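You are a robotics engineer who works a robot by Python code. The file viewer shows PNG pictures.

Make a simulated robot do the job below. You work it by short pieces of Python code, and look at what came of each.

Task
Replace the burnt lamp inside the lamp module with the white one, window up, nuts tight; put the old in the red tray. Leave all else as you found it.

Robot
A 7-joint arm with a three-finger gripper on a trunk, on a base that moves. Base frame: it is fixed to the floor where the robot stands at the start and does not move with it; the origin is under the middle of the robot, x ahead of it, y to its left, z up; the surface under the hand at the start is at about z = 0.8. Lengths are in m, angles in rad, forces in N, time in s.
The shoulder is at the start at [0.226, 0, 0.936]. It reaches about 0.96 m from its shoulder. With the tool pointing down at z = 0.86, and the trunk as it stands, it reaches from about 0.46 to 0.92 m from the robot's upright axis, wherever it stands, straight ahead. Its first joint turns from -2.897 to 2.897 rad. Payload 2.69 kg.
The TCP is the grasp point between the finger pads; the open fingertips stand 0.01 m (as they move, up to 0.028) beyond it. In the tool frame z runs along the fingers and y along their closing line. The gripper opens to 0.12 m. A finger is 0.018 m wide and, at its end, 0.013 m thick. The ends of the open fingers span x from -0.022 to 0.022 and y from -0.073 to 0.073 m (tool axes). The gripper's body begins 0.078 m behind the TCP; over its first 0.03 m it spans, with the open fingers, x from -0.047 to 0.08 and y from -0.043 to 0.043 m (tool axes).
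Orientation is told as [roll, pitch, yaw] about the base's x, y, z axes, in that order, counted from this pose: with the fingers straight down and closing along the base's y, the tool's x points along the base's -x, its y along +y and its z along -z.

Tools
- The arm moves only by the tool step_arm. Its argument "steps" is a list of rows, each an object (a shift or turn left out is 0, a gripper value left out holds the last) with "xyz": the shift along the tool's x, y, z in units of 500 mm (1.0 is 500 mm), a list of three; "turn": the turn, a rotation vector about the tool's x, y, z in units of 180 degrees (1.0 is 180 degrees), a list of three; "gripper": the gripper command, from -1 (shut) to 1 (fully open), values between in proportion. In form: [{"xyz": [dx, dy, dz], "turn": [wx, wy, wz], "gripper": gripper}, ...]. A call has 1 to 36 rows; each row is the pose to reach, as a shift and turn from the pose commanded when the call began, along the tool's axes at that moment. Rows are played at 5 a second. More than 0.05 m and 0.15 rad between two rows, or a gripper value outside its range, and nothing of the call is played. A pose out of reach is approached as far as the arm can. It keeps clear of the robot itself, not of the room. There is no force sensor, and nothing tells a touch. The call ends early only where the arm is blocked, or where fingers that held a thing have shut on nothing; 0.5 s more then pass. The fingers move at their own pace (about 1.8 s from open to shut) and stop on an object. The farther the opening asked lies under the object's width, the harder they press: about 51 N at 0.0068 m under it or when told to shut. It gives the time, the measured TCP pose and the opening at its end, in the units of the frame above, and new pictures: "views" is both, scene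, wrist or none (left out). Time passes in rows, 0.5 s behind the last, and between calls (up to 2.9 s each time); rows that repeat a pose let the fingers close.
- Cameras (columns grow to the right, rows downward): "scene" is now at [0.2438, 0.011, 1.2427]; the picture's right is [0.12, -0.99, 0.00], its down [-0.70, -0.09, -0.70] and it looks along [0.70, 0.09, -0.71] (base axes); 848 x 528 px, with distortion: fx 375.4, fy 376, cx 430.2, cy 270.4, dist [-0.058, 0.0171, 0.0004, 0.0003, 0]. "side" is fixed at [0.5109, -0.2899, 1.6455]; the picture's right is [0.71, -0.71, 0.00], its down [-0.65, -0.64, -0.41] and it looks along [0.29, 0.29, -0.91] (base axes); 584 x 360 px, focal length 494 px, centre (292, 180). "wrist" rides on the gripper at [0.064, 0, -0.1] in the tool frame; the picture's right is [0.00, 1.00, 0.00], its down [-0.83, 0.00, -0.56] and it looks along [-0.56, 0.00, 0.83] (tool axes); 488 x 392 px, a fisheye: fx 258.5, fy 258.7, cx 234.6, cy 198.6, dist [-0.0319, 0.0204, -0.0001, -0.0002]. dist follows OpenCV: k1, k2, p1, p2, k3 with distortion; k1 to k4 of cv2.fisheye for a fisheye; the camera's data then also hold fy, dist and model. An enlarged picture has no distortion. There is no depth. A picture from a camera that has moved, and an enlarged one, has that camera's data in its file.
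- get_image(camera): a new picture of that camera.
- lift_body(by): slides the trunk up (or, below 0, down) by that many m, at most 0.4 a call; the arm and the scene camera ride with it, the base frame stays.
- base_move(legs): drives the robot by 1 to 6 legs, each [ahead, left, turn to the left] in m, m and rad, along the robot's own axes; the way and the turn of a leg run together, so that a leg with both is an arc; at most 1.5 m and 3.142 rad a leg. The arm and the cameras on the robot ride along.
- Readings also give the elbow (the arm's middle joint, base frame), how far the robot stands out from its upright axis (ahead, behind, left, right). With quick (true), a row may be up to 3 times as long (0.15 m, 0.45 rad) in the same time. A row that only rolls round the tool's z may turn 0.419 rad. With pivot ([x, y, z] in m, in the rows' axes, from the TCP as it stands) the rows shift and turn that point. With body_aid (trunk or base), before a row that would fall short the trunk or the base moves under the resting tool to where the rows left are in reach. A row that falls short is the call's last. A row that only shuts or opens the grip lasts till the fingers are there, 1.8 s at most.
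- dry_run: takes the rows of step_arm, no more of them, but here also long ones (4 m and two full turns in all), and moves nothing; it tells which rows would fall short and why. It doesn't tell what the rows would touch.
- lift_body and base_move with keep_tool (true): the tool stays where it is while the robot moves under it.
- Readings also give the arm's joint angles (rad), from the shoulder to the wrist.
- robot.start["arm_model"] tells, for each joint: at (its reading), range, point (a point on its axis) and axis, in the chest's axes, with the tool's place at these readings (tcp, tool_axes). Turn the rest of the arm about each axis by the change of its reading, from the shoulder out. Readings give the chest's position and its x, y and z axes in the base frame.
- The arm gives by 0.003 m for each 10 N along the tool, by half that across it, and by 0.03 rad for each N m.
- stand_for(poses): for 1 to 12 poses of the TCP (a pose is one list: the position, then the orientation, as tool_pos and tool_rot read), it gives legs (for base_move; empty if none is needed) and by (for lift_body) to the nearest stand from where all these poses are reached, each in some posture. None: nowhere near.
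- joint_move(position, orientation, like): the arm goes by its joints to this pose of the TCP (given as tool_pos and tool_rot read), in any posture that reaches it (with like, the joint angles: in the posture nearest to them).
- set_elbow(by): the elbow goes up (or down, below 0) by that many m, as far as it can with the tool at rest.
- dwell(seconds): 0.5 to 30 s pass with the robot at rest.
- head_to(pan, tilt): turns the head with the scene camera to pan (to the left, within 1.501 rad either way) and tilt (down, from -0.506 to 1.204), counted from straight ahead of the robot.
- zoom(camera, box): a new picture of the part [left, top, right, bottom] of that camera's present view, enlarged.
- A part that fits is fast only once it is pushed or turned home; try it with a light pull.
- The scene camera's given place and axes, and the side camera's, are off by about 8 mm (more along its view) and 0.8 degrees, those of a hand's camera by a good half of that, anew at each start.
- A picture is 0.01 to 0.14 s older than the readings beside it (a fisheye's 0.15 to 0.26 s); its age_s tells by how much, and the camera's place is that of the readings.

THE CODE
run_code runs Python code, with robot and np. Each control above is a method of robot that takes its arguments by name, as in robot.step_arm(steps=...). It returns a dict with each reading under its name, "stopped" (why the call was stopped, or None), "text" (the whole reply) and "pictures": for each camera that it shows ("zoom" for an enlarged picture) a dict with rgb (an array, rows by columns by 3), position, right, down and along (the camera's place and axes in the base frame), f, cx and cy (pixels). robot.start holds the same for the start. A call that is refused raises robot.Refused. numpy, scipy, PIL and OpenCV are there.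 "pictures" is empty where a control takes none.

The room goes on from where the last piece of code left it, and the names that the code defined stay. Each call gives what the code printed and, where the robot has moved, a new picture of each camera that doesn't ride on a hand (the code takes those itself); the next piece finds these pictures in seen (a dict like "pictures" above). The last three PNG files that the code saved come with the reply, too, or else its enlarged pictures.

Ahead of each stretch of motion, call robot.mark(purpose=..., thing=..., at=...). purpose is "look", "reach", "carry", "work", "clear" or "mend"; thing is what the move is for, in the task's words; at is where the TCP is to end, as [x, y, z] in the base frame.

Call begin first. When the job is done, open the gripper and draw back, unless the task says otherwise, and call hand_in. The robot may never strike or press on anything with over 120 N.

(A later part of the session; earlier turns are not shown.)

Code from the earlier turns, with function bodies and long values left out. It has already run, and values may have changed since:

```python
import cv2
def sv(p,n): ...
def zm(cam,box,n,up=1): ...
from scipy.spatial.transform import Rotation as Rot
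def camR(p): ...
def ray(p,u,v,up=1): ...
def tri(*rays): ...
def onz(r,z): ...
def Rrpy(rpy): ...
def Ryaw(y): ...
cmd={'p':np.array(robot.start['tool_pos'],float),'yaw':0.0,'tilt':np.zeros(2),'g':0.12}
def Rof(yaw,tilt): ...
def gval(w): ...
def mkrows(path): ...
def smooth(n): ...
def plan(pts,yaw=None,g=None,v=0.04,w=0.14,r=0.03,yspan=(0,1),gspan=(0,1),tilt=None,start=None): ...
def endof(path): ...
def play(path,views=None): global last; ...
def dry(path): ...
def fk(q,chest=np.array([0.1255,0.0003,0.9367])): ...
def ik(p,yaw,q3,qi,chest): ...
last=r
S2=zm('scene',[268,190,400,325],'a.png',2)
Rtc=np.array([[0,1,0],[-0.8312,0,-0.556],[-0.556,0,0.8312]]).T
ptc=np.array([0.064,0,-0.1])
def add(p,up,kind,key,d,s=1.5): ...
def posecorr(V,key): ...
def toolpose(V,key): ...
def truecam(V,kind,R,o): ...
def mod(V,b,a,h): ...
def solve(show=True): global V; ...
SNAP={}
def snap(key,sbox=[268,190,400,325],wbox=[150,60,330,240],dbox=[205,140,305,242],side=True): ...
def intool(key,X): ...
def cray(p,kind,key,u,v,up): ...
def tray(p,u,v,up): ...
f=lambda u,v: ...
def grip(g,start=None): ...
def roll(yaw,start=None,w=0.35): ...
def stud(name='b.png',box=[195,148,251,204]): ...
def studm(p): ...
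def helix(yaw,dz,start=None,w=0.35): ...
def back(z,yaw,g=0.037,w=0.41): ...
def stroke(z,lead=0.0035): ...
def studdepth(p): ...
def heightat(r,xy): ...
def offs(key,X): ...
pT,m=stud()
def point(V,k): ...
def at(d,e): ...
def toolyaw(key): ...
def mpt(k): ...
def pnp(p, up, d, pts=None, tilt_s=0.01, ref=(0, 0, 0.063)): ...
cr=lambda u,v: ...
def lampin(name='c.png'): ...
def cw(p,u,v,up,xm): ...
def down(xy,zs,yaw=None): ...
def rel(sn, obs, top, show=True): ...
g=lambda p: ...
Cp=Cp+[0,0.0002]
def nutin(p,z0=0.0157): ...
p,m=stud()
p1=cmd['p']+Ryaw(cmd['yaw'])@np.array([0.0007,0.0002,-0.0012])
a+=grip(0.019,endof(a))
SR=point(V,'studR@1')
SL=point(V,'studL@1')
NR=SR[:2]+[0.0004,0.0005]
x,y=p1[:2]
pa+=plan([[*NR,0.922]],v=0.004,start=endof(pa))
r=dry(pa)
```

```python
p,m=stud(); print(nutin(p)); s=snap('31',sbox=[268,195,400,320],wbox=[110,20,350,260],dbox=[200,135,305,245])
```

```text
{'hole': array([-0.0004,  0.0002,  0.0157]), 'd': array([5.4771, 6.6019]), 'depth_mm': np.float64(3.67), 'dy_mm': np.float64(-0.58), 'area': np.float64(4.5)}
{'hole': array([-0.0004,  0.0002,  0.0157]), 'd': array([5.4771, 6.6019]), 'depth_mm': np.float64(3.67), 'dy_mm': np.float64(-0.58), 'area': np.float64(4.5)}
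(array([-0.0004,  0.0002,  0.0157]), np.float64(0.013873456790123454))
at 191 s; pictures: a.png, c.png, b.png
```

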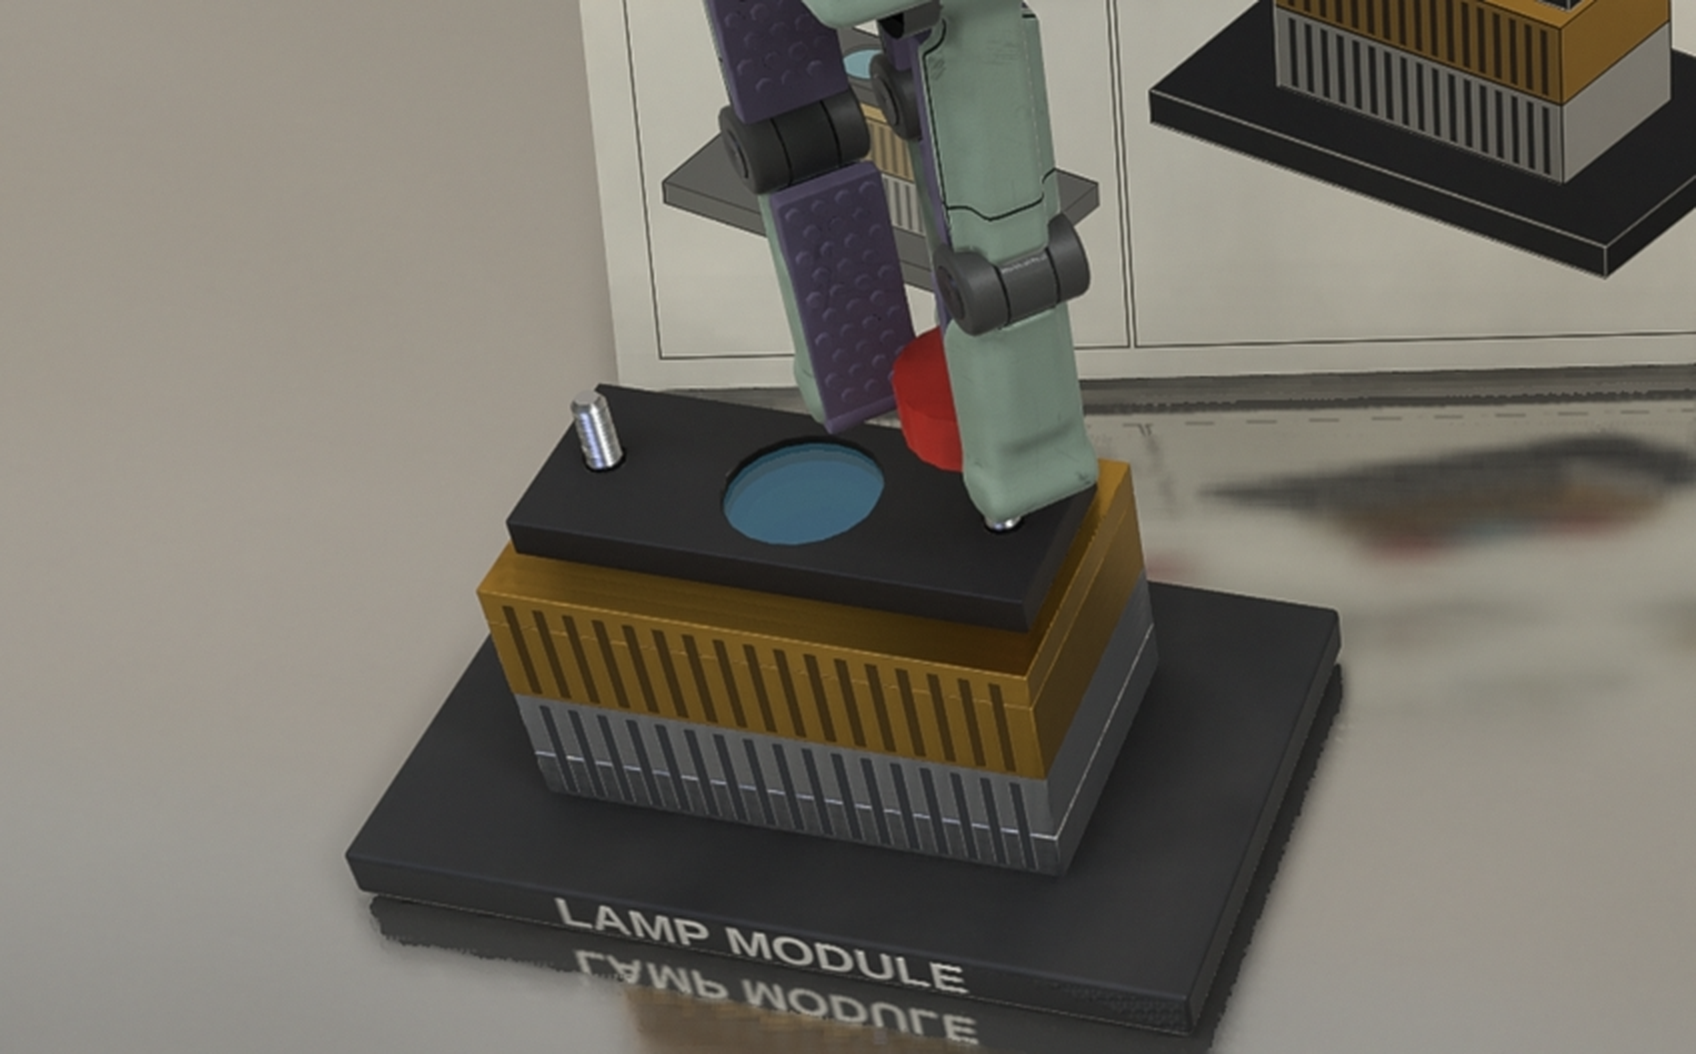

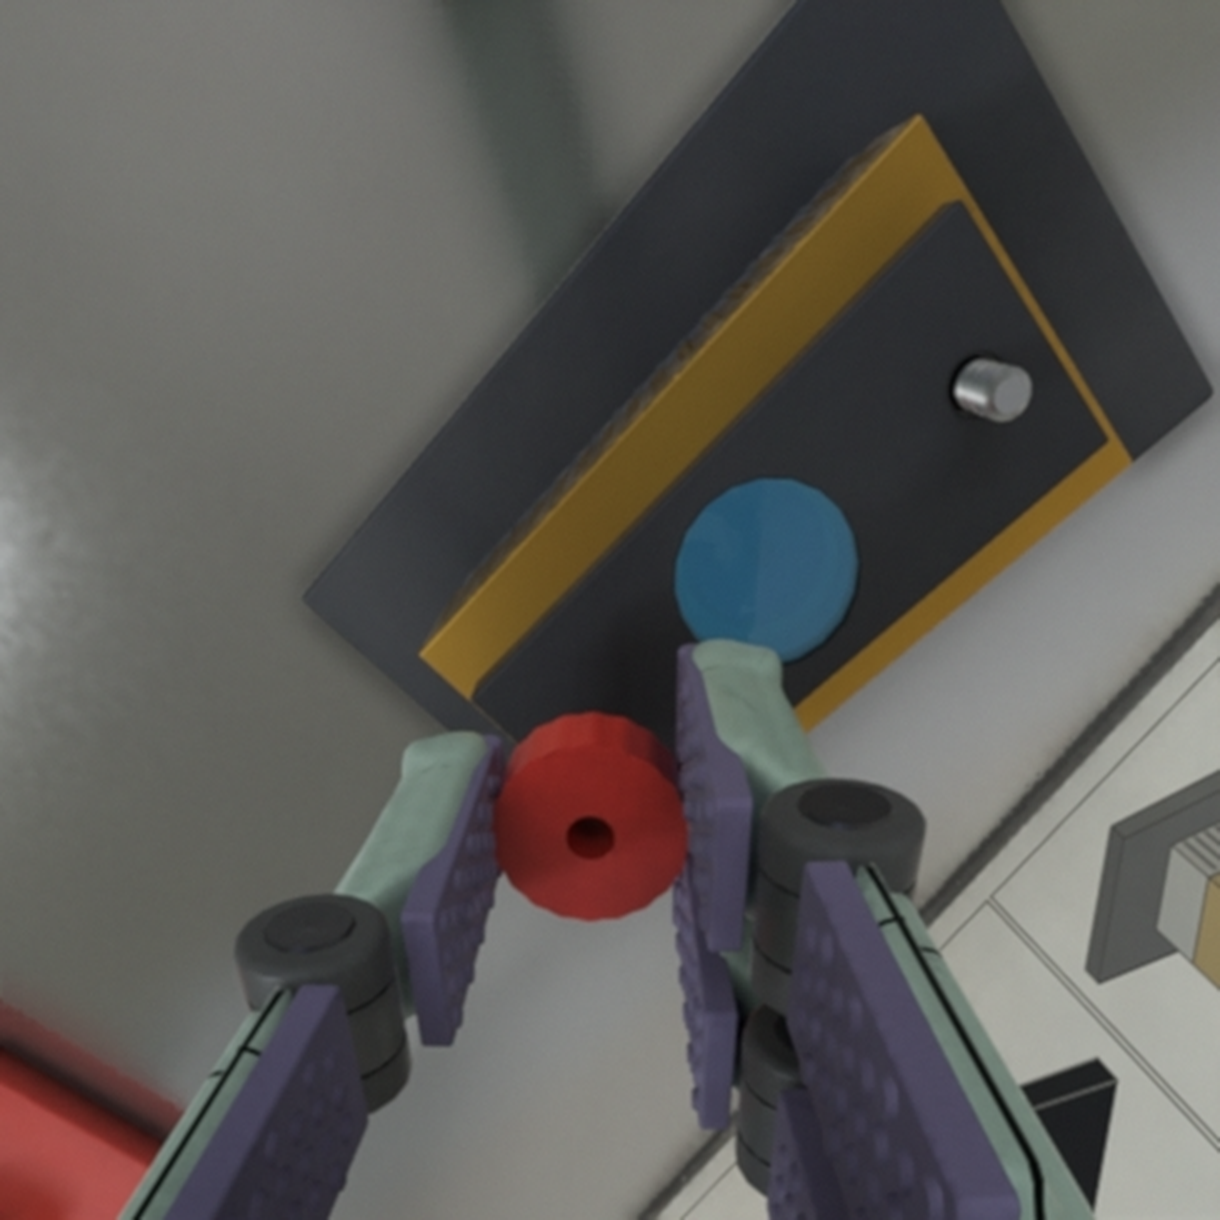

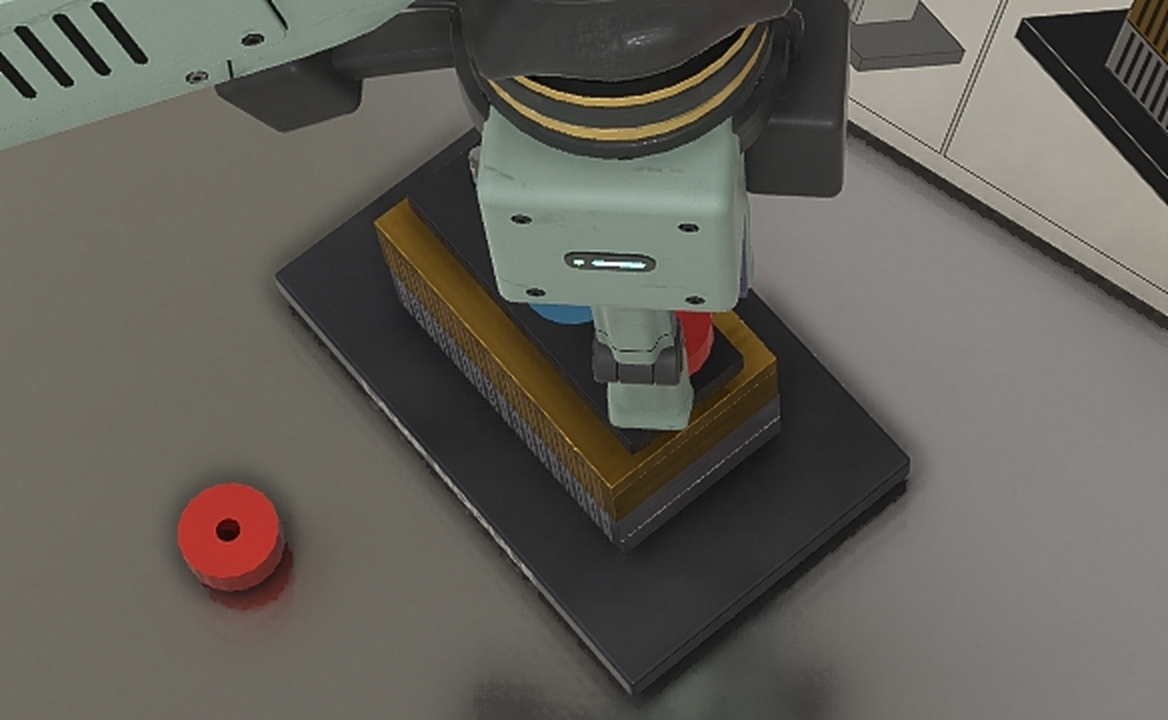

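```python
xg=rel(SNAP['28'],{'s':{'baseFL':(346,858),'baseFR':(1189,1003),'baseBR':(1338,615),'stBR':(1145,568),'*goldFL':(477,596),'*goldFR':(1027,681),'*goldBR':(1128,469)},
 'w':{'baseFL':(306,161),'baseBL':(889,161),'stBL':(768,376),'studL':(587,522),'pkL':(74,510),'pkR':(182,862),'*goldFL':(389,392),'*goldBL':(784,391),'*goldFR':(461,966)},
 'd':{'baseFL':(274,277),'baseFR':(632,683),'baseBR':(910,459),'stFR':(620,518),'stBR':(780,393),'*goldFL':(374,221),'*goldFR':(612,487),'*goldBR':(775,356)}},0.063)
gp={k:Rot.from_euler('z',xg[5]).apply(mpt(k))+[xg[0],xg[1],0] for k in('goldFL','goldFR','goldBL','goldBR')}
s=SNAP['31']
xm,e=pnp(s['w'],2.5,dict(baseFR=(302,599),baseBL=(1214,393),studL=(1011,393),goldFL=(919,113),goldFR=(419,655),goldBL=(1132,460)),pts=gp,ref=mpt('studR'),tilt_s=0.005)
for z in (0.0127,0.0137,0.0147,0.0157): print(onz(tray(s['w'],590,838,2.5),z))
add(s['s'],2,'scene','s31',at(dict(baseFL=(344,854),baseFR=(1189,998),baseBR=(1338,610),studL=(587,397)),'1'),1.5); solve(False)
o,d=cray(s['s'],'scene','s31',894,400,2); n=np.array([-d[1],d[0]]); n/=np.linalg.norm(n); print('left edge from stud axis',(o[:2]-point(V,'studR@1')[:2])@n,n)
o,d=cray(S2,'scene','s2',909,478,2); n=np.array([-d[1],d[0]]); n/=np.linalg.norm(n); print('ref',(o[:2]-point(V,'nutR')[:2])@n)
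```

```text
part shift [-0.0007  0.0001 -0.0002] rot [0.0006 0.0048 0.0004] tool [-0.0004  0.0004  0.1171] -0.0007424235469510876 [0.0006 0.0002] rms 0.62
  hole axis - stud at tip height (mm) [-0.62  0.05]
  hole axis - stud at tip height (mm) [-0.59  0.05]
tool in module [-0.0001 -0.0366  0.1208] yaw err 0.8063 tilt [0.003  0.0012] ref in tool [-0.0005 -0.0003  0.0357] rms 1.02
[0.0008 0.0005 0.0127]
[0.0002 0.0004 0.0137]
[-0.0003  0.0004  0.0147]
[-0.0008  0.0003  0.0157]
rms 0.6307633754889018 [('s2', 'sbFR', array([2.6, 2.1])), ('d', 'plFR', array([0.5, 2.9]))]
left edge from stud axis 0.014188605166810425 [-0.417   0.9089]
ref 0.013963736561767779
at 191 s; pictures: none, as the robot has not moved
```

```python
NR=NR+(Ryaw(cmd['yaw'])@np.array([-0.0003,-0.0004,0]))[:2]; print(NR)
play(down(NR,[0.920,0.9175,0.9155,0.9135,0.911]))
lag=last['tool_pos'][2]-cmd['p'][2]; print('lag',lag)
if lag<0.002: play(down(NR,[0.908,0.906,0.9045]))
p,m=stud(); d=studdepth(p)
```

```text
[ 0.7049 -0.0346]
t 192.1 cmd [ 0.7049 -0.0346  0.911 ] 5.45 pos [0.7035, -0.0357, 0.9114] rot [-0.001, 0.004, -0.835] gap 0.0261 
   q [-1.433, 1.958, 1.281, 1.881, 1.112, 1.712, -2.843] elbow [0.3847, 0.1207, 1.0806] chest [0.2051, -0.2037, 0.9356]
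lag 0.00039999999999995595
t 193.0 cmd [ 0.7049 -0.0346  0.9045] 5.45 pos [0.7044, -0.0354, 0.9067] rot [-0.001, 0.006, -0.839] gap 0.0261 
   q [-1.433, 1.953, 1.288, 1.885, 1.115, 1.707, -2.843] elbow [0.3848, 0.1202, 1.0788] chest [0.2049, -0.2038, 0.9357]
{'hole': array([-0.0006,  0.0003,  0.0157]), 'd': array([5.9169, 6.7752]), 'depth_mm': np.float64(4.74), 'dy_mm': np.float64(0.02), 'area': np.float64(4.1)}
{'hole': array([-0.0006,  0.0003,  0.0157]), 'd': array([5.9169, 6.7752]), 'depth_mm': np.float64(4.74), 'dy_mm': np.float64(0.02), 'area': np.float64(4.1)}
edge depth 4.87 contrast 5.1
at 193 s; pictures: scene, side, b.png
```

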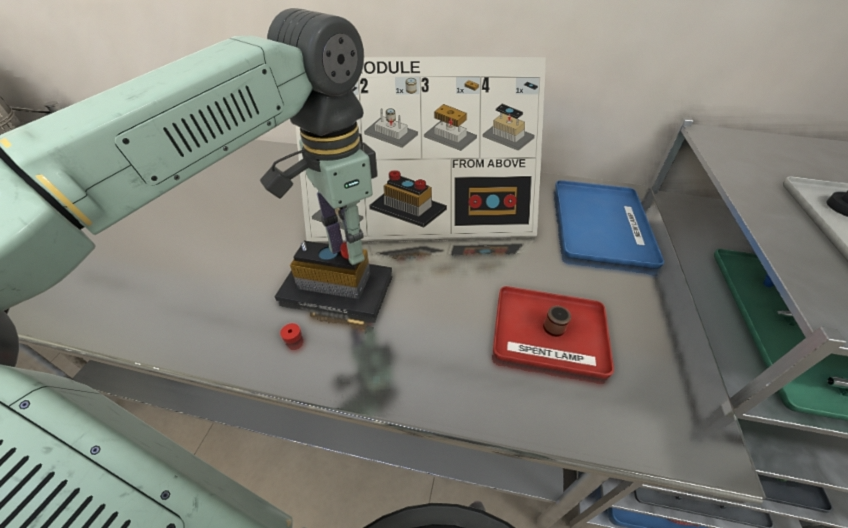

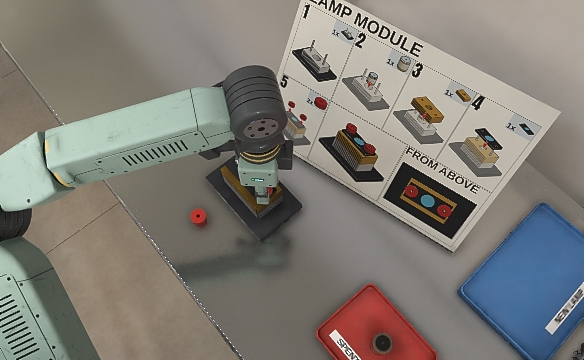

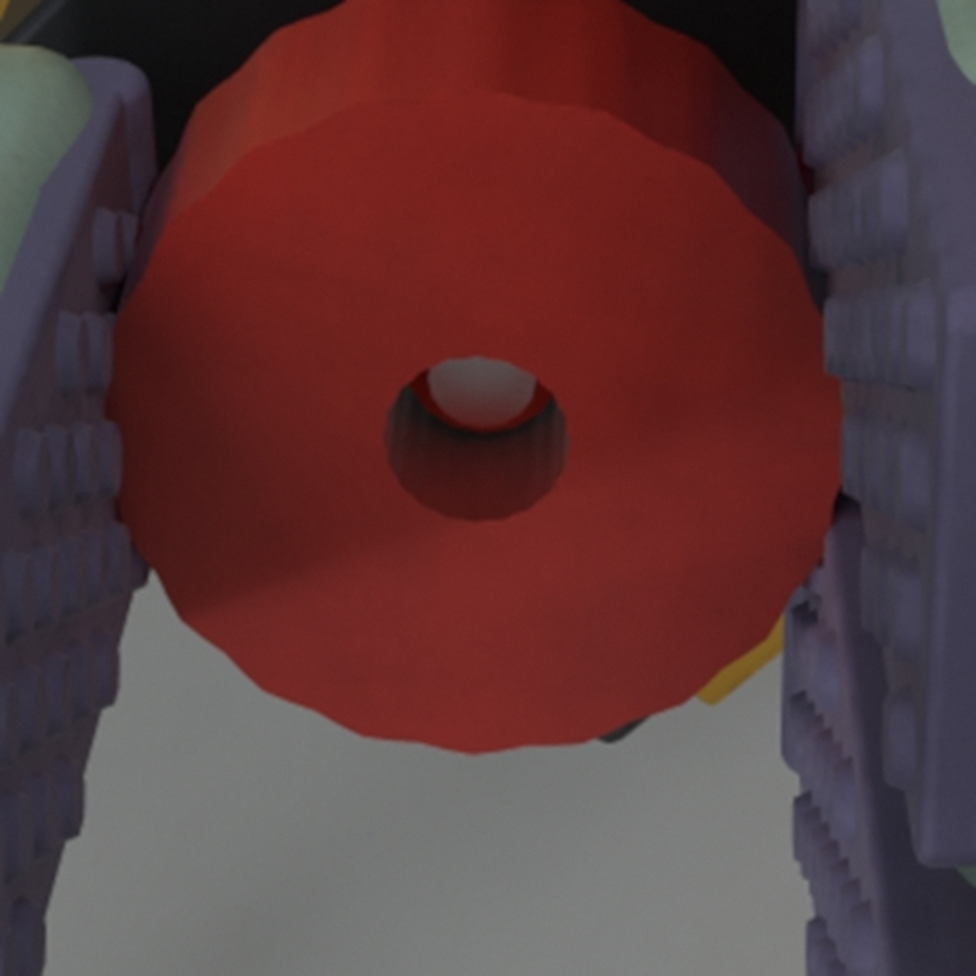

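```python
Y0,Y1=-0.33,5.45
robot.mark(purpose='work',thing='right nut (screw on)',at=[*NR,0.904])
play(helix(Y0,-0.0005,w=0.36)); p,m=stud(); d1=studdepth(p); turned=Y1-Y0
```

```text
t 197.0 cmd [ 0.7049 -0.0346  0.904 ] -0.33 pos [0.7048, -0.0343, 0.9054] rot [-0.003, -0.002, -0.325] gap 0.0261 
   q [-1.382, 1.799, 1.187, 1.89, 1.22, 1.847, 2.864] elbow [0.4037, 0.1322, 1.0315] chest [0.2048, -0.2037, 0.9359]
{'hole': array([-0.0007,  0.0002,  0.0157]), 'd': array([5.8963, 6.5999]), 'depth_mm': np.float64(3.58), 'dy_mm': np.float64(0.13), 'area': np.float64(8.7)}
{'hole': array([-0.0007,  0.0002,  0.0157]), 'd': array([5.8963, 6.5999]), 'depth_mm': np.float64(3.58), 'dy_mm': np.float64(0.13), 'area': np.float64(8.7)}
edge depth 4.11 contrast 10.4
at 197 s; pictures: scene, side, b.png
```

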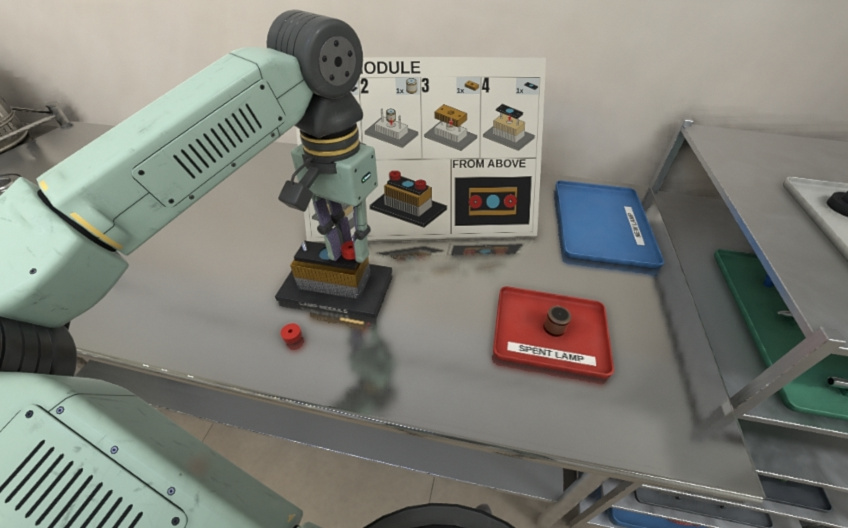

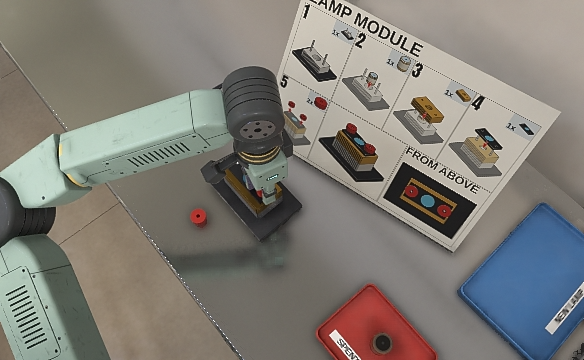

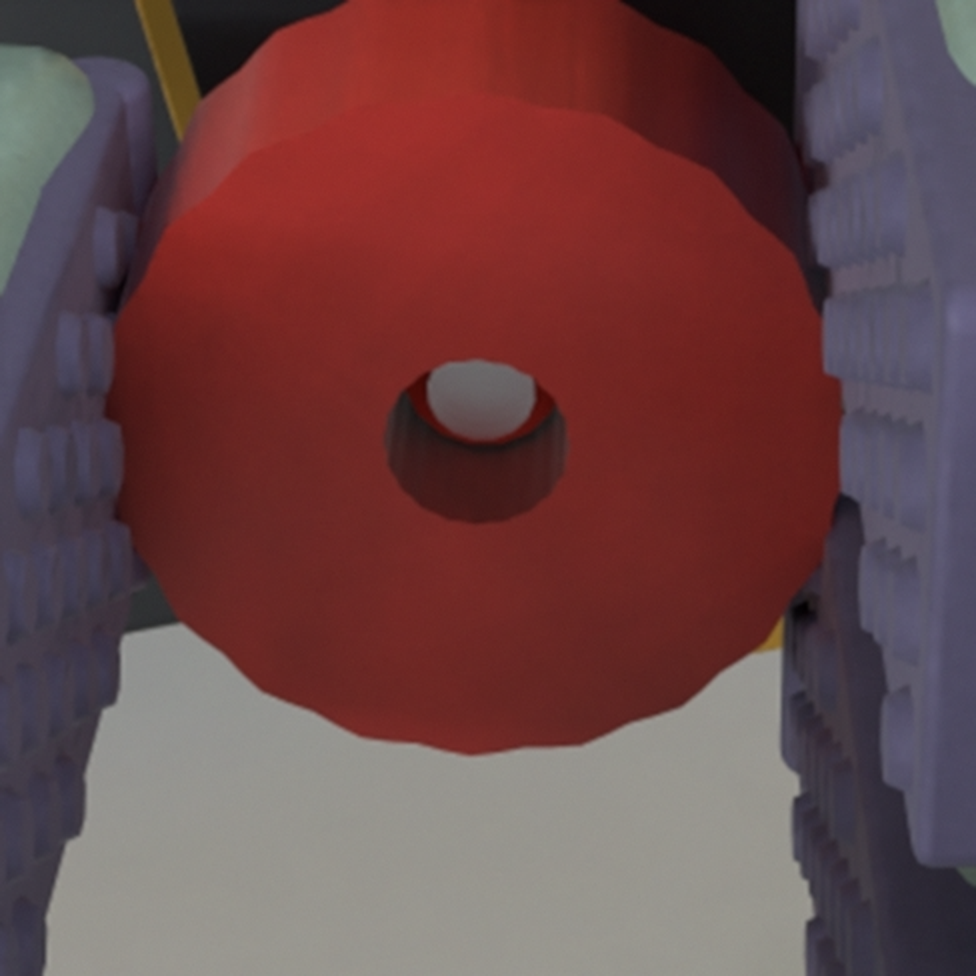

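```python
from scipy.ndimage import map_coordinates
import io,contextlib
def quiet(f,*a,**k):
    with contextlib.redirect_stdout(io.StringIO()): return f(*a,**k)
def phase(p):
    a=cv2.GaussianBlur(p['rgb'],(0,0),0.8).astype(float); H=quiet(studm,p)['hole']; red=(a[...,0]-np.maximum(a[...,1],a[...,2]))
    R,o=truecam(V,'wrist',Rtc,ptc); rs=np.linspace(0.012,0.0155,351); ths=np.radians(np.arange(135,225,0.5)); out=[]
    for th in ths:
        X=H+np.c_[rs*np.cos(th),rs*np.sin(th),0*rs]; q=(X-o)@R
        v=map_coordinates(red,[q[:,1]/q[:,2]*p['f']+p['cy']-.5,q[:,0]/q[:,2]*p['f']+p['cx']-.5],order=1)
        t=(v[:30].mean()+v[-30:].mean())/2; out.append(rs[np.argmax(v<t)])
    r=np.array(out); r-=np.polyval(np.polyfit(ths,r,2),ths); c=(r*np.exp(20j*ths)).mean()
    return round(np.degrees(np.angle(c))/20,2),round(abs(c)*2e3,3)
def modyaw():
    p=robot.zoom(camera='scene',box=[268,255,400,330])['pictures']['zoom']; g=cv2.GaussianBlur(p['rgb'],(0,0),0.8).astype(float).mean(2)
    R,o=truecam(V,'scene',*posecorr(V,'s31')); res=[]
    # left outline of the base plate, back-right outline
    for A,B,t0,t1 in (('baseFL','baseBL',0.05,0.5),('baseBR','baseBL',0.03,0.15)):
        A=point(V,A+'@1');B=point(V,B+'@1'); u=(B-A)/np.linalg.norm(B-A); n=np.array([-u[1],u[0],0]); n*=np.sign(n@(A-point(V,'ctr@1')))
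        ts=np.linspace(t0,t1,30); ss=np.linspace(-0.012,0.012,481); e=[]
        for t in ts:
            q=(A+(B-A)*t+ss[:,None]*n-o)@R; v=map_coordinates(g,[q[:,1]/q[:,2]*p['f']+p['cy']-.5,q[:,0]/q[:,2]*p['f']+p['cx']-.5],order=1)
            th=(v.min()+v[-20:].mean())/2; e.append(ss[len(v)-1-np.argmax(v[::-1]<th)])
        k=np.polyfit(ts*np.linalg.norm(B-A),e,1); res+=[round(k[0],4),round(np.mean(e)*1e3,2)]
    return res
def status():
    p,m=quiet(stud); d=quiet(studdepth,p); lagy=(last['tool_rot'][2]-cmd['yaw']+np.pi)%(2*np.pi)-np.pi; ph=phase(p); my=modyaw()
    print(f"   >> depth edge {d:.2f} centre {m.get('depth_mm')} hole {m['hole'][:2]} phase {ph} yawlag {lagy:.3f} module {my}"); return d,ph[0],lagy,my
st=status(); d=st[0]
def screw(xy,d,y1,y0,w=0.4):
    z=0.9046+(d-0.95)*1e-3
    a=[(np.array([*xy,z]),cmd['yaw'],0.037,cmd['tilt'])]; a+=grip(0.037,endof(a)); a+=helix(y1,0,start=endof(a),w=0.41); play(a)
    a=grip(0.019); a+=helix(y0,-0.002,w=w); play(a)
NR=np.array([0.7052,-0.0343])
for k in range(3):
    if d<2.05: break
    screw(NR,d,Y1,Y0); turned+=Y1-Y0; st=status()
    ok=0.6<d-st[0]<1.25; d=st[0]
    if not ok: break
print(turned/2/np.pi)
```

```text
>> depth edge 4.15 centre 3.58 hole [-0.0007  0.0001] phase (np.float64(2.06), np.float64(0.13)) yawlag 0.005 module [np.float64(-0.0), np.float64(-0.45), np.float64(0.0008), np.float64(-0.11)]
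t 201.0 cmd [ 0.7052 -0.0343  0.9078] 5.45 pos [0.7052, -0.0355, 0.9067] rot [0.005, 0.001, -0.831] gap 0.0365 
   q [-1.44, 1.97, 1.299, 1.888, 1.108, 1.684, -2.841] elbow [0.3813, 0.1182, 1.0856] chest [0.2053, -0.2036, 0.9384]
t 205.4 cmd [ 0.7052 -0.0343  0.9058] -0.33 pos [0.7052, -0.0352, 0.9059] rot [-0.001, -0.002, -0.333] gap 0.026 
   q [-1.386, 1.812, 1.196, 1.888, 1.215, 1.834, 2.876] elbow [0.3992, 0.1303, 1.0345] chest [0.2053, -0.203, 0.9372]
   >> depth edge 3.17 centre 3.02 hole [0.0008 0.0001] phase (np.float64(-4.18), np.float64(0.125)) yawlag -0.003 module [np.float64(0.0005), np.float64(0.03), np.float64(0.0006), np.float64(-0.35)]
t 209.7 cmd [ 0.7052 -0.0343  0.9068] 5.45 pos [0.7054, -0.0357, 0.9057] rot [-0.001, -0.003, -0.831] gap 0.0368 
   q [-1.449, 1.995, 1.316, 1.887, 1.086, 1.658, -2.829] elbow [0.379, 0.1147, 1.0896] chest [0.2052, -0.2028, 0.9367]
t 214.1 cmd [ 0.7052 -0.0343  0.9048] -0.33 pos [0.7055, -0.0357, 0.9049] rot [-0.001, -0.005, -0.331] gap 0.0262 
   q [-1.396, 1.829, 1.21, 1.892, 1.201, 1.81, 2.882] elbow [0.4004, 0.13, 1.0387] chest [0.2053, -0.2029, 0.9371]
   >> depth edge 2.26 centre 2.22 hole [0.0006 0.    ] phase (np.float64(2.11), np.float64(0.101)) yawlag -0.001 module [np.float64(0.0), np.float64(0.0), np.float64(0.0004), np.float64(-0.13)]
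t 218.1 cmd [ 0.7052 -0.0343  0.9059] 5.45 pos [0.7049, -0.0342, 0.9041] rot [0.003, 0.0, -0.833] gap 0.0365 
   q [-1.44, 1.96, 1.293, 1.894, 1.115, 1.689, -2.847] elbow [0.3809, 0.118, 1.0798] chest [0.2052, -0.2029, 0.9369]
t 222.5 cmd [ 0.7052 -0.0343  0.9039] -0.33 pos [0.7041, -0.0357, 0.9033] rot [-0.004, -0.001, -0.33] gap 0.0256 
   q [-1.384, 1.805, 1.196, 1.888, 1.218, 1.841, 2.871] elbow [0.4003, 0.1322, 1.0299] chest [0.205, -0.2025, 0.9355]
   >> depth edge 1.28 centre 1.29 hole [0.0001 0.0003] phase (np.float64(-6.68), np.float64(0.147)) yawlag 0.000 module [np.float64(-0.0001), np.float64(0.6), np.float64(0.0021), np.float64(0.68)]
3.6796622842846203
at 222 s; pictures: scene, side, b.png
```

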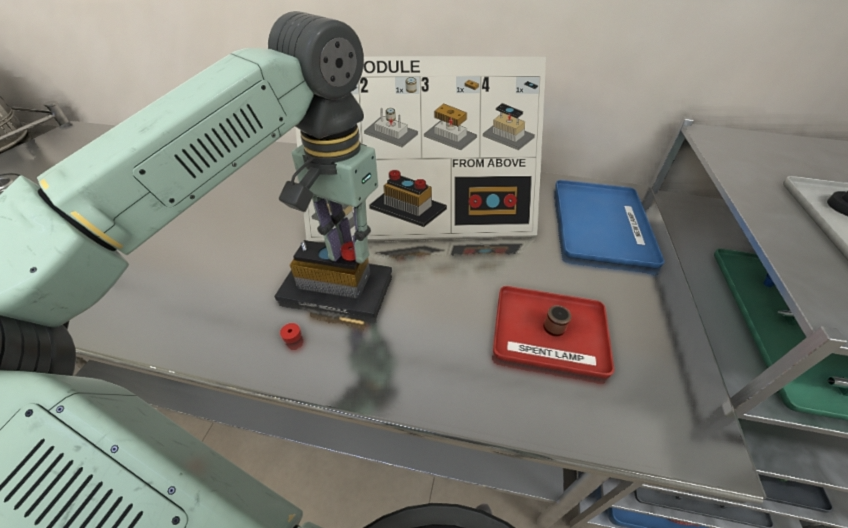

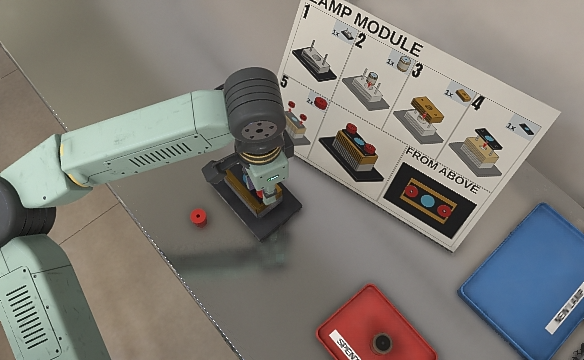

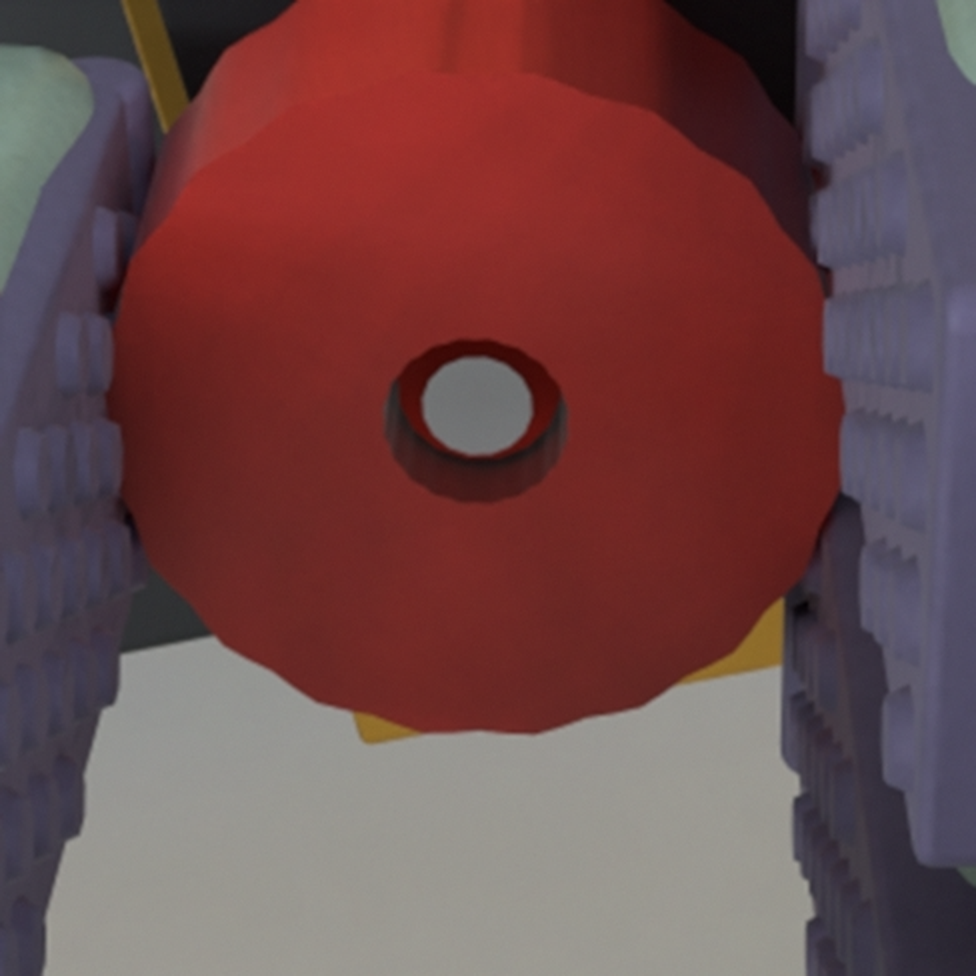

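```python
def regrip(xy,z,y1):
    a=[(np.array([*xy,z]),cmd['yaw'],0.037,cmd['tilt'])]; a+=grip(0.037,endof(a)); a+=helix(y1,0,start=endof(a),w=0.41); play(a)
    play(grip(0.019))
robot.mark(purpose='work',thing='right nut (tighten)',at=[*NR,0.904])
regrip(NR,0.9056,3.3); s0=status()
play(helix(1.7,-0.0025,w=0.3)); s1=status()
def creep(s1,n,step,ymin):
    for k in range(n):
        if cmd['yaw']-step<ymin: break
        play([(np.array(cmd['p']),cmd['yaw']-step*f,None,cmd['tilt']) for f in (0.5,1)]); s2=status()
        slip=(s2[1]-s1[1]+9)%18-9
        if abs(slip)>2 or s2[2]>0.015 or abs(s2[3][0]-s1[3][0])>0.006: print('resists: slip',slip); break
    return s2
if abs((s1[1]-s0[1]+9)%18-9)<2 and abs(s1[3][0])<0.006: s2=creep(s1,8,0.2,Y0)
```

```text
t 225.4 cmd [ 0.7052 -0.0343  0.9056] 3.3 pos [0.7045, -0.0361, 0.9041] rot [0.001, -0.002, -2.977] gap 0.0364 
   q [-1.443, 1.976, 1.306, 1.892, 1.1, 1.677, -0.693] elbow [0.3836, 0.1159, 1.0903] chest [0.2052, -0.2023, 0.9358]
t 226.5 cmd [ 0.7052 -0.0343  0.9056] 3.3 pos [0.7026, -0.035, 0.9048] rot [-0.004, -0.001, -2.982] gap 0.026 
   q [-1.443, 1.976, 1.307, 1.892, 1.103, 1.679, -0.688] elbow [0.3798, 0.117, 1.0861] chest [0.205, -0.2024, 0.9359]
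   >> depth edge 1.77 centre 1.67 hole [ 0.0006 -0.    ] phase (np.float64(1.36), np.float64(0.125)) yawlag 0.001 module [np.float64(0.0008), np.float64(0.17), np.float64(0.0015), np.float64(0.3)]
t 228.3 cmd [ 0.7052 -0.0343  0.9031] 1.7 pos [0.7045, -0.0343, 0.9051] rot [-0.005, -0.001, 1.7] gap 0.026 
   q [-1.408, 1.857, 1.234, 1.895, 1.189, 1.78, 0.862] elbow [0.3936, 0.1299, 1.0495] chest [0.2048, -0.2022, 0.9363]
   >> depth edge 1.62 centre 1.56 hole [0.0003 0.0004] phase (np.float64(1.48), np.float64(0.144)) yawlag 0.000 module [np.float64(0.0002), np.float64(-0.7), np.float64(0.0017), np.float64(-0.9)]
t 229.0 cmd [ 0.7052 -0.0343  0.9031] 1.5 pos [0.7046, -0.0344, 0.9051] rot [-0.004, -0.005, 1.507] gap 0.026 
   q [-1.398, 1.834, 1.218, 1.895, 1.204, 1.806, 1.044] elbow [0.3993, 0.1302, 1.0424] chest [0.2049, -0.2023, 0.9363]
   >> depth edge 1.24 centre 1.2 hole [0.0005 0.0005] phase (np.float64(2.24), np.float64(0.197)) yawlag 0.007 module [np.float64(0.0004), np.float64(-0.63), np.float64(0.0011), np.float64(-0.92)]
t 229.7 cmd [ 0.7052 -0.0343  0.9031] 1.3 pos [0.7047, -0.0346, 0.9051] rot [-0.003, -0.005, 1.302] gap 0.026 
   q [-1.407, 1.859, 1.232, 1.894, 1.189, 1.784, 1.257] elbow [0.3977, 0.1284, 1.0519] chest [0.2055, -0.2024, 0.9369]
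   >> depth edge 1.03 centre 0.99 hole [0.0005 0.0005] phase (np.float64(4.46), np.float64(0.167)) yawlag 0.002 module [np.float64(0.0002), np.float64(-0.2), np.float64(0.0002), np.float64(-0.23)]
resists: slip 2.9800000000000004
at 230 s; pictures: scene, side, b.png
```

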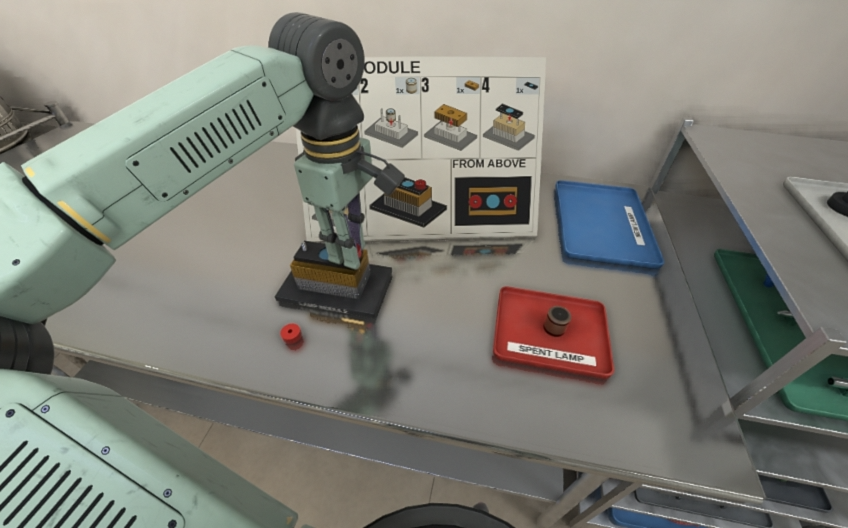

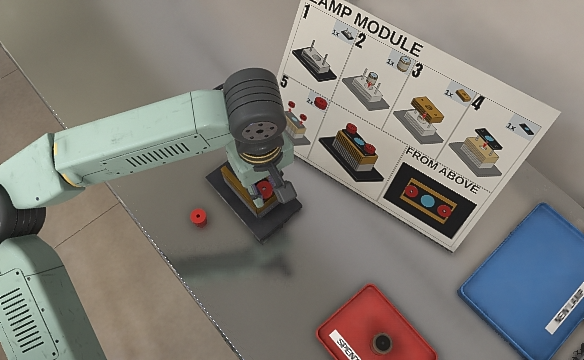

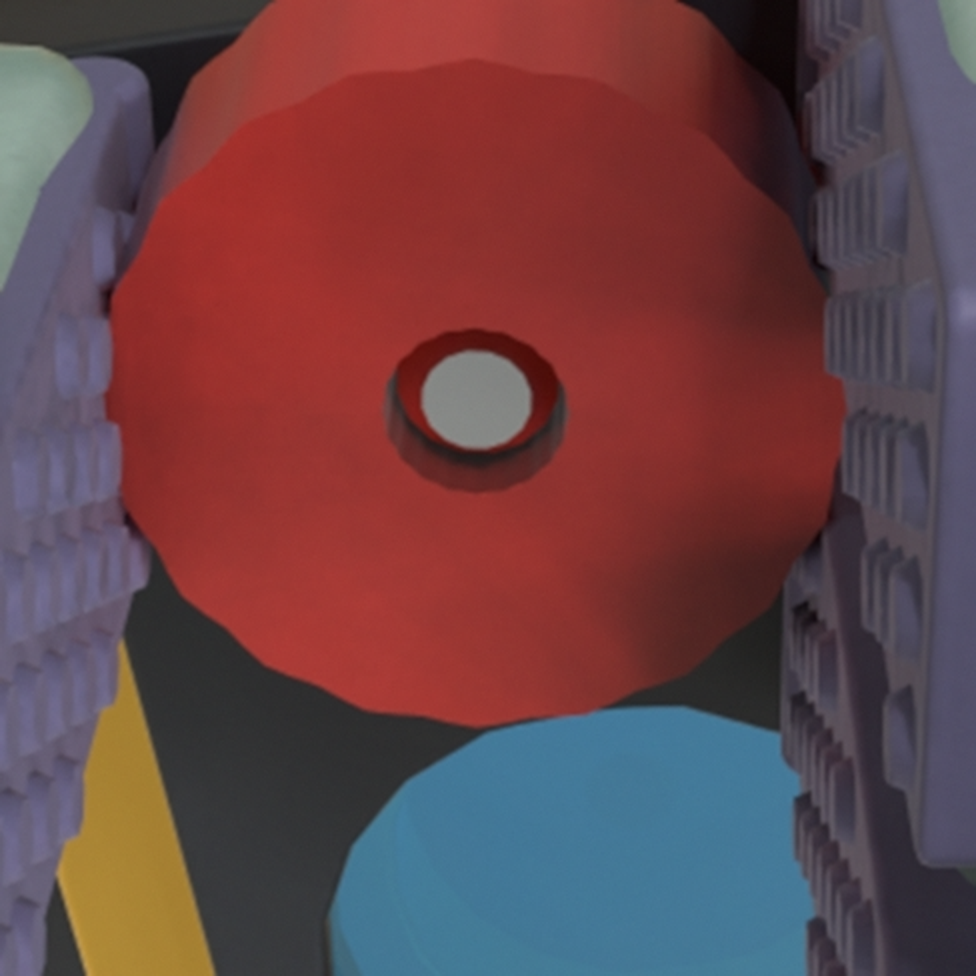

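```python
def phase(p):
    a=cv2.GaussianBlur(p['rgb'].astype(np.float32),(0,0),1.0); H=quiet(studm,p)['hole']
    R,o=truecam(V,'wrist',Rtc,ptc); rs=np.linspace(0.0125,0.015,126); cs=[]
    for t0 in (135,-45):
        ths=np.radians(np.arange(t0,t0+90,0.5)); out=[]
        for th in ths:
            X=H+np.c_[rs*np.cos(th),rs*np.sin(th),0*rs]; q=(X-o)@R; co=[q[:,1]/q[:,2]*p['f']+p['cy']-.5,q[:,0]/q[:,2]*p['f']+p['cx']-.5]
            g=sum(np.gradient(map_coordinates(a[...,c],co,order=1))**2 for c in range(3)); w=np.clip(g-0.4*g.max(),0,None); out.append((w*rs).sum()/w.sum())
        r=np.array(out); r-=np.polyval(np.polyfit(ths,r,2),ths); r=np.clip(r,-3e-4,3e-4); cs.append((r*np.exp(20j*ths)).mean())
    return float(round(np.degrees(np.angle(sum(cs)))/20,2)),[float(round(np.degrees(np.angle(c))/20,1)) for c in cs],[float(round(abs(c)*2e3,2)) for c in cs]
s1=status(); s2=creep(s1,6,0.15,Y0); s=zm('scene',[268,190,400,325],'a.png',1.5)
```

```text
>> depth edge 1.02 centre 0.98 hole [0.0005 0.0005] phase (1.46, [3.8, -0.8], [0.11, 0.11]) yawlag 0.002 module [np.float64(0.0002), np.float64(-0.2), np.float64(0.0004), np.float64(-0.23)]
t 230.3 cmd [ 0.7052 -0.0343  0.9031] 1.15 pos [0.7048, -0.0346, 0.905] rot [-0.002, 0.0, 1.159] gap 0.0256 
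   q [-1.398, 1.838, 1.22, 1.89, 1.199, 1.803, 1.396] elbow [0.3969, 0.1291, 1.043] chest [0.2053, -0.2025, 0.937]
   >> depth edge 0.92 centre 0.9 hole [0.0005 0.0003] phase (1.56, [2.4, -0.1], [0.16, 0.08]) yawlag 0.009 module [np.float64(0.0002), np.float64(-0.25), np.float64(0.0014), np.float64(-0.26)]
t 231.1 cmd [ 0.7052 -0.0343  0.9031] 1.0 pos [0.7047, -0.0348, 0.905] rot [-0.002, -0.001, 1.006] gap 0.0256 
   q [-1.412, 1.876, 1.243, 1.892, 1.173, 1.766, 1.564] elbow [0.3933, 0.125, 1.0544] chest [0.2048, -0.2031, 0.936]
   >> depth edge 0.91 centre 0.88 hole [0.0004 0.0003] phase (0.55, [0.5, 0.6], [0.1, 0.09]) yawlag 0.006 module [np.float64(-0.0), np.float64(0.25), np.float64(0.0014), np.float64(0.17)]
t 231.8 cmd [ 0.7052 -0.0343  0.9031] 0.85 pos [0.7041, -0.0353, 0.9039] rot [-0.002, -0.007, 0.865] gap 0.0256 
   q [-1.405, 1.857, 1.23, 1.895, 1.189, 1.785, 1.696] elbow [0.3949, 0.1291, 1.0492] chest [0.2047, -0.2029, 0.9361]
   >> depth edge 1.00 centre 0.96 hole [0.0001 0.0003] phase (0.23, [0.5, -0.1], [0.14, 0.11]) yawlag 0.015 module [np.float64(0.0002), np.float64(-0.0), np.float64(0.0018), np.float64(0.2)]
t 232.5 cmd [ 0.7052 -0.0343  0.9031] 0.7 pos [0.704, -0.0354, 0.9038] rot [-0.003, -0.002, 0.712] gap 0.0256 
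   q [-1.398, 1.834, 1.216, 1.894, 1.199, 1.806, 1.84] elbow [0.4006, 0.1304, 1.0445] chest [0.2046, -0.203, 0.9361]
   >> depth edge 1.01 centre 1.01 hole [-0.0003  0.0005] phase (-1.09, [0.9, -2.5], [0.1, 0.13]) yawlag 0.012 module [np.float64(-0.0002), np.float64(0.3), np.float64(0.0022), np.float64(0.22)]
resists: slip -2.55
at 233 s; pictures: scene, side, b.png, a.png
```

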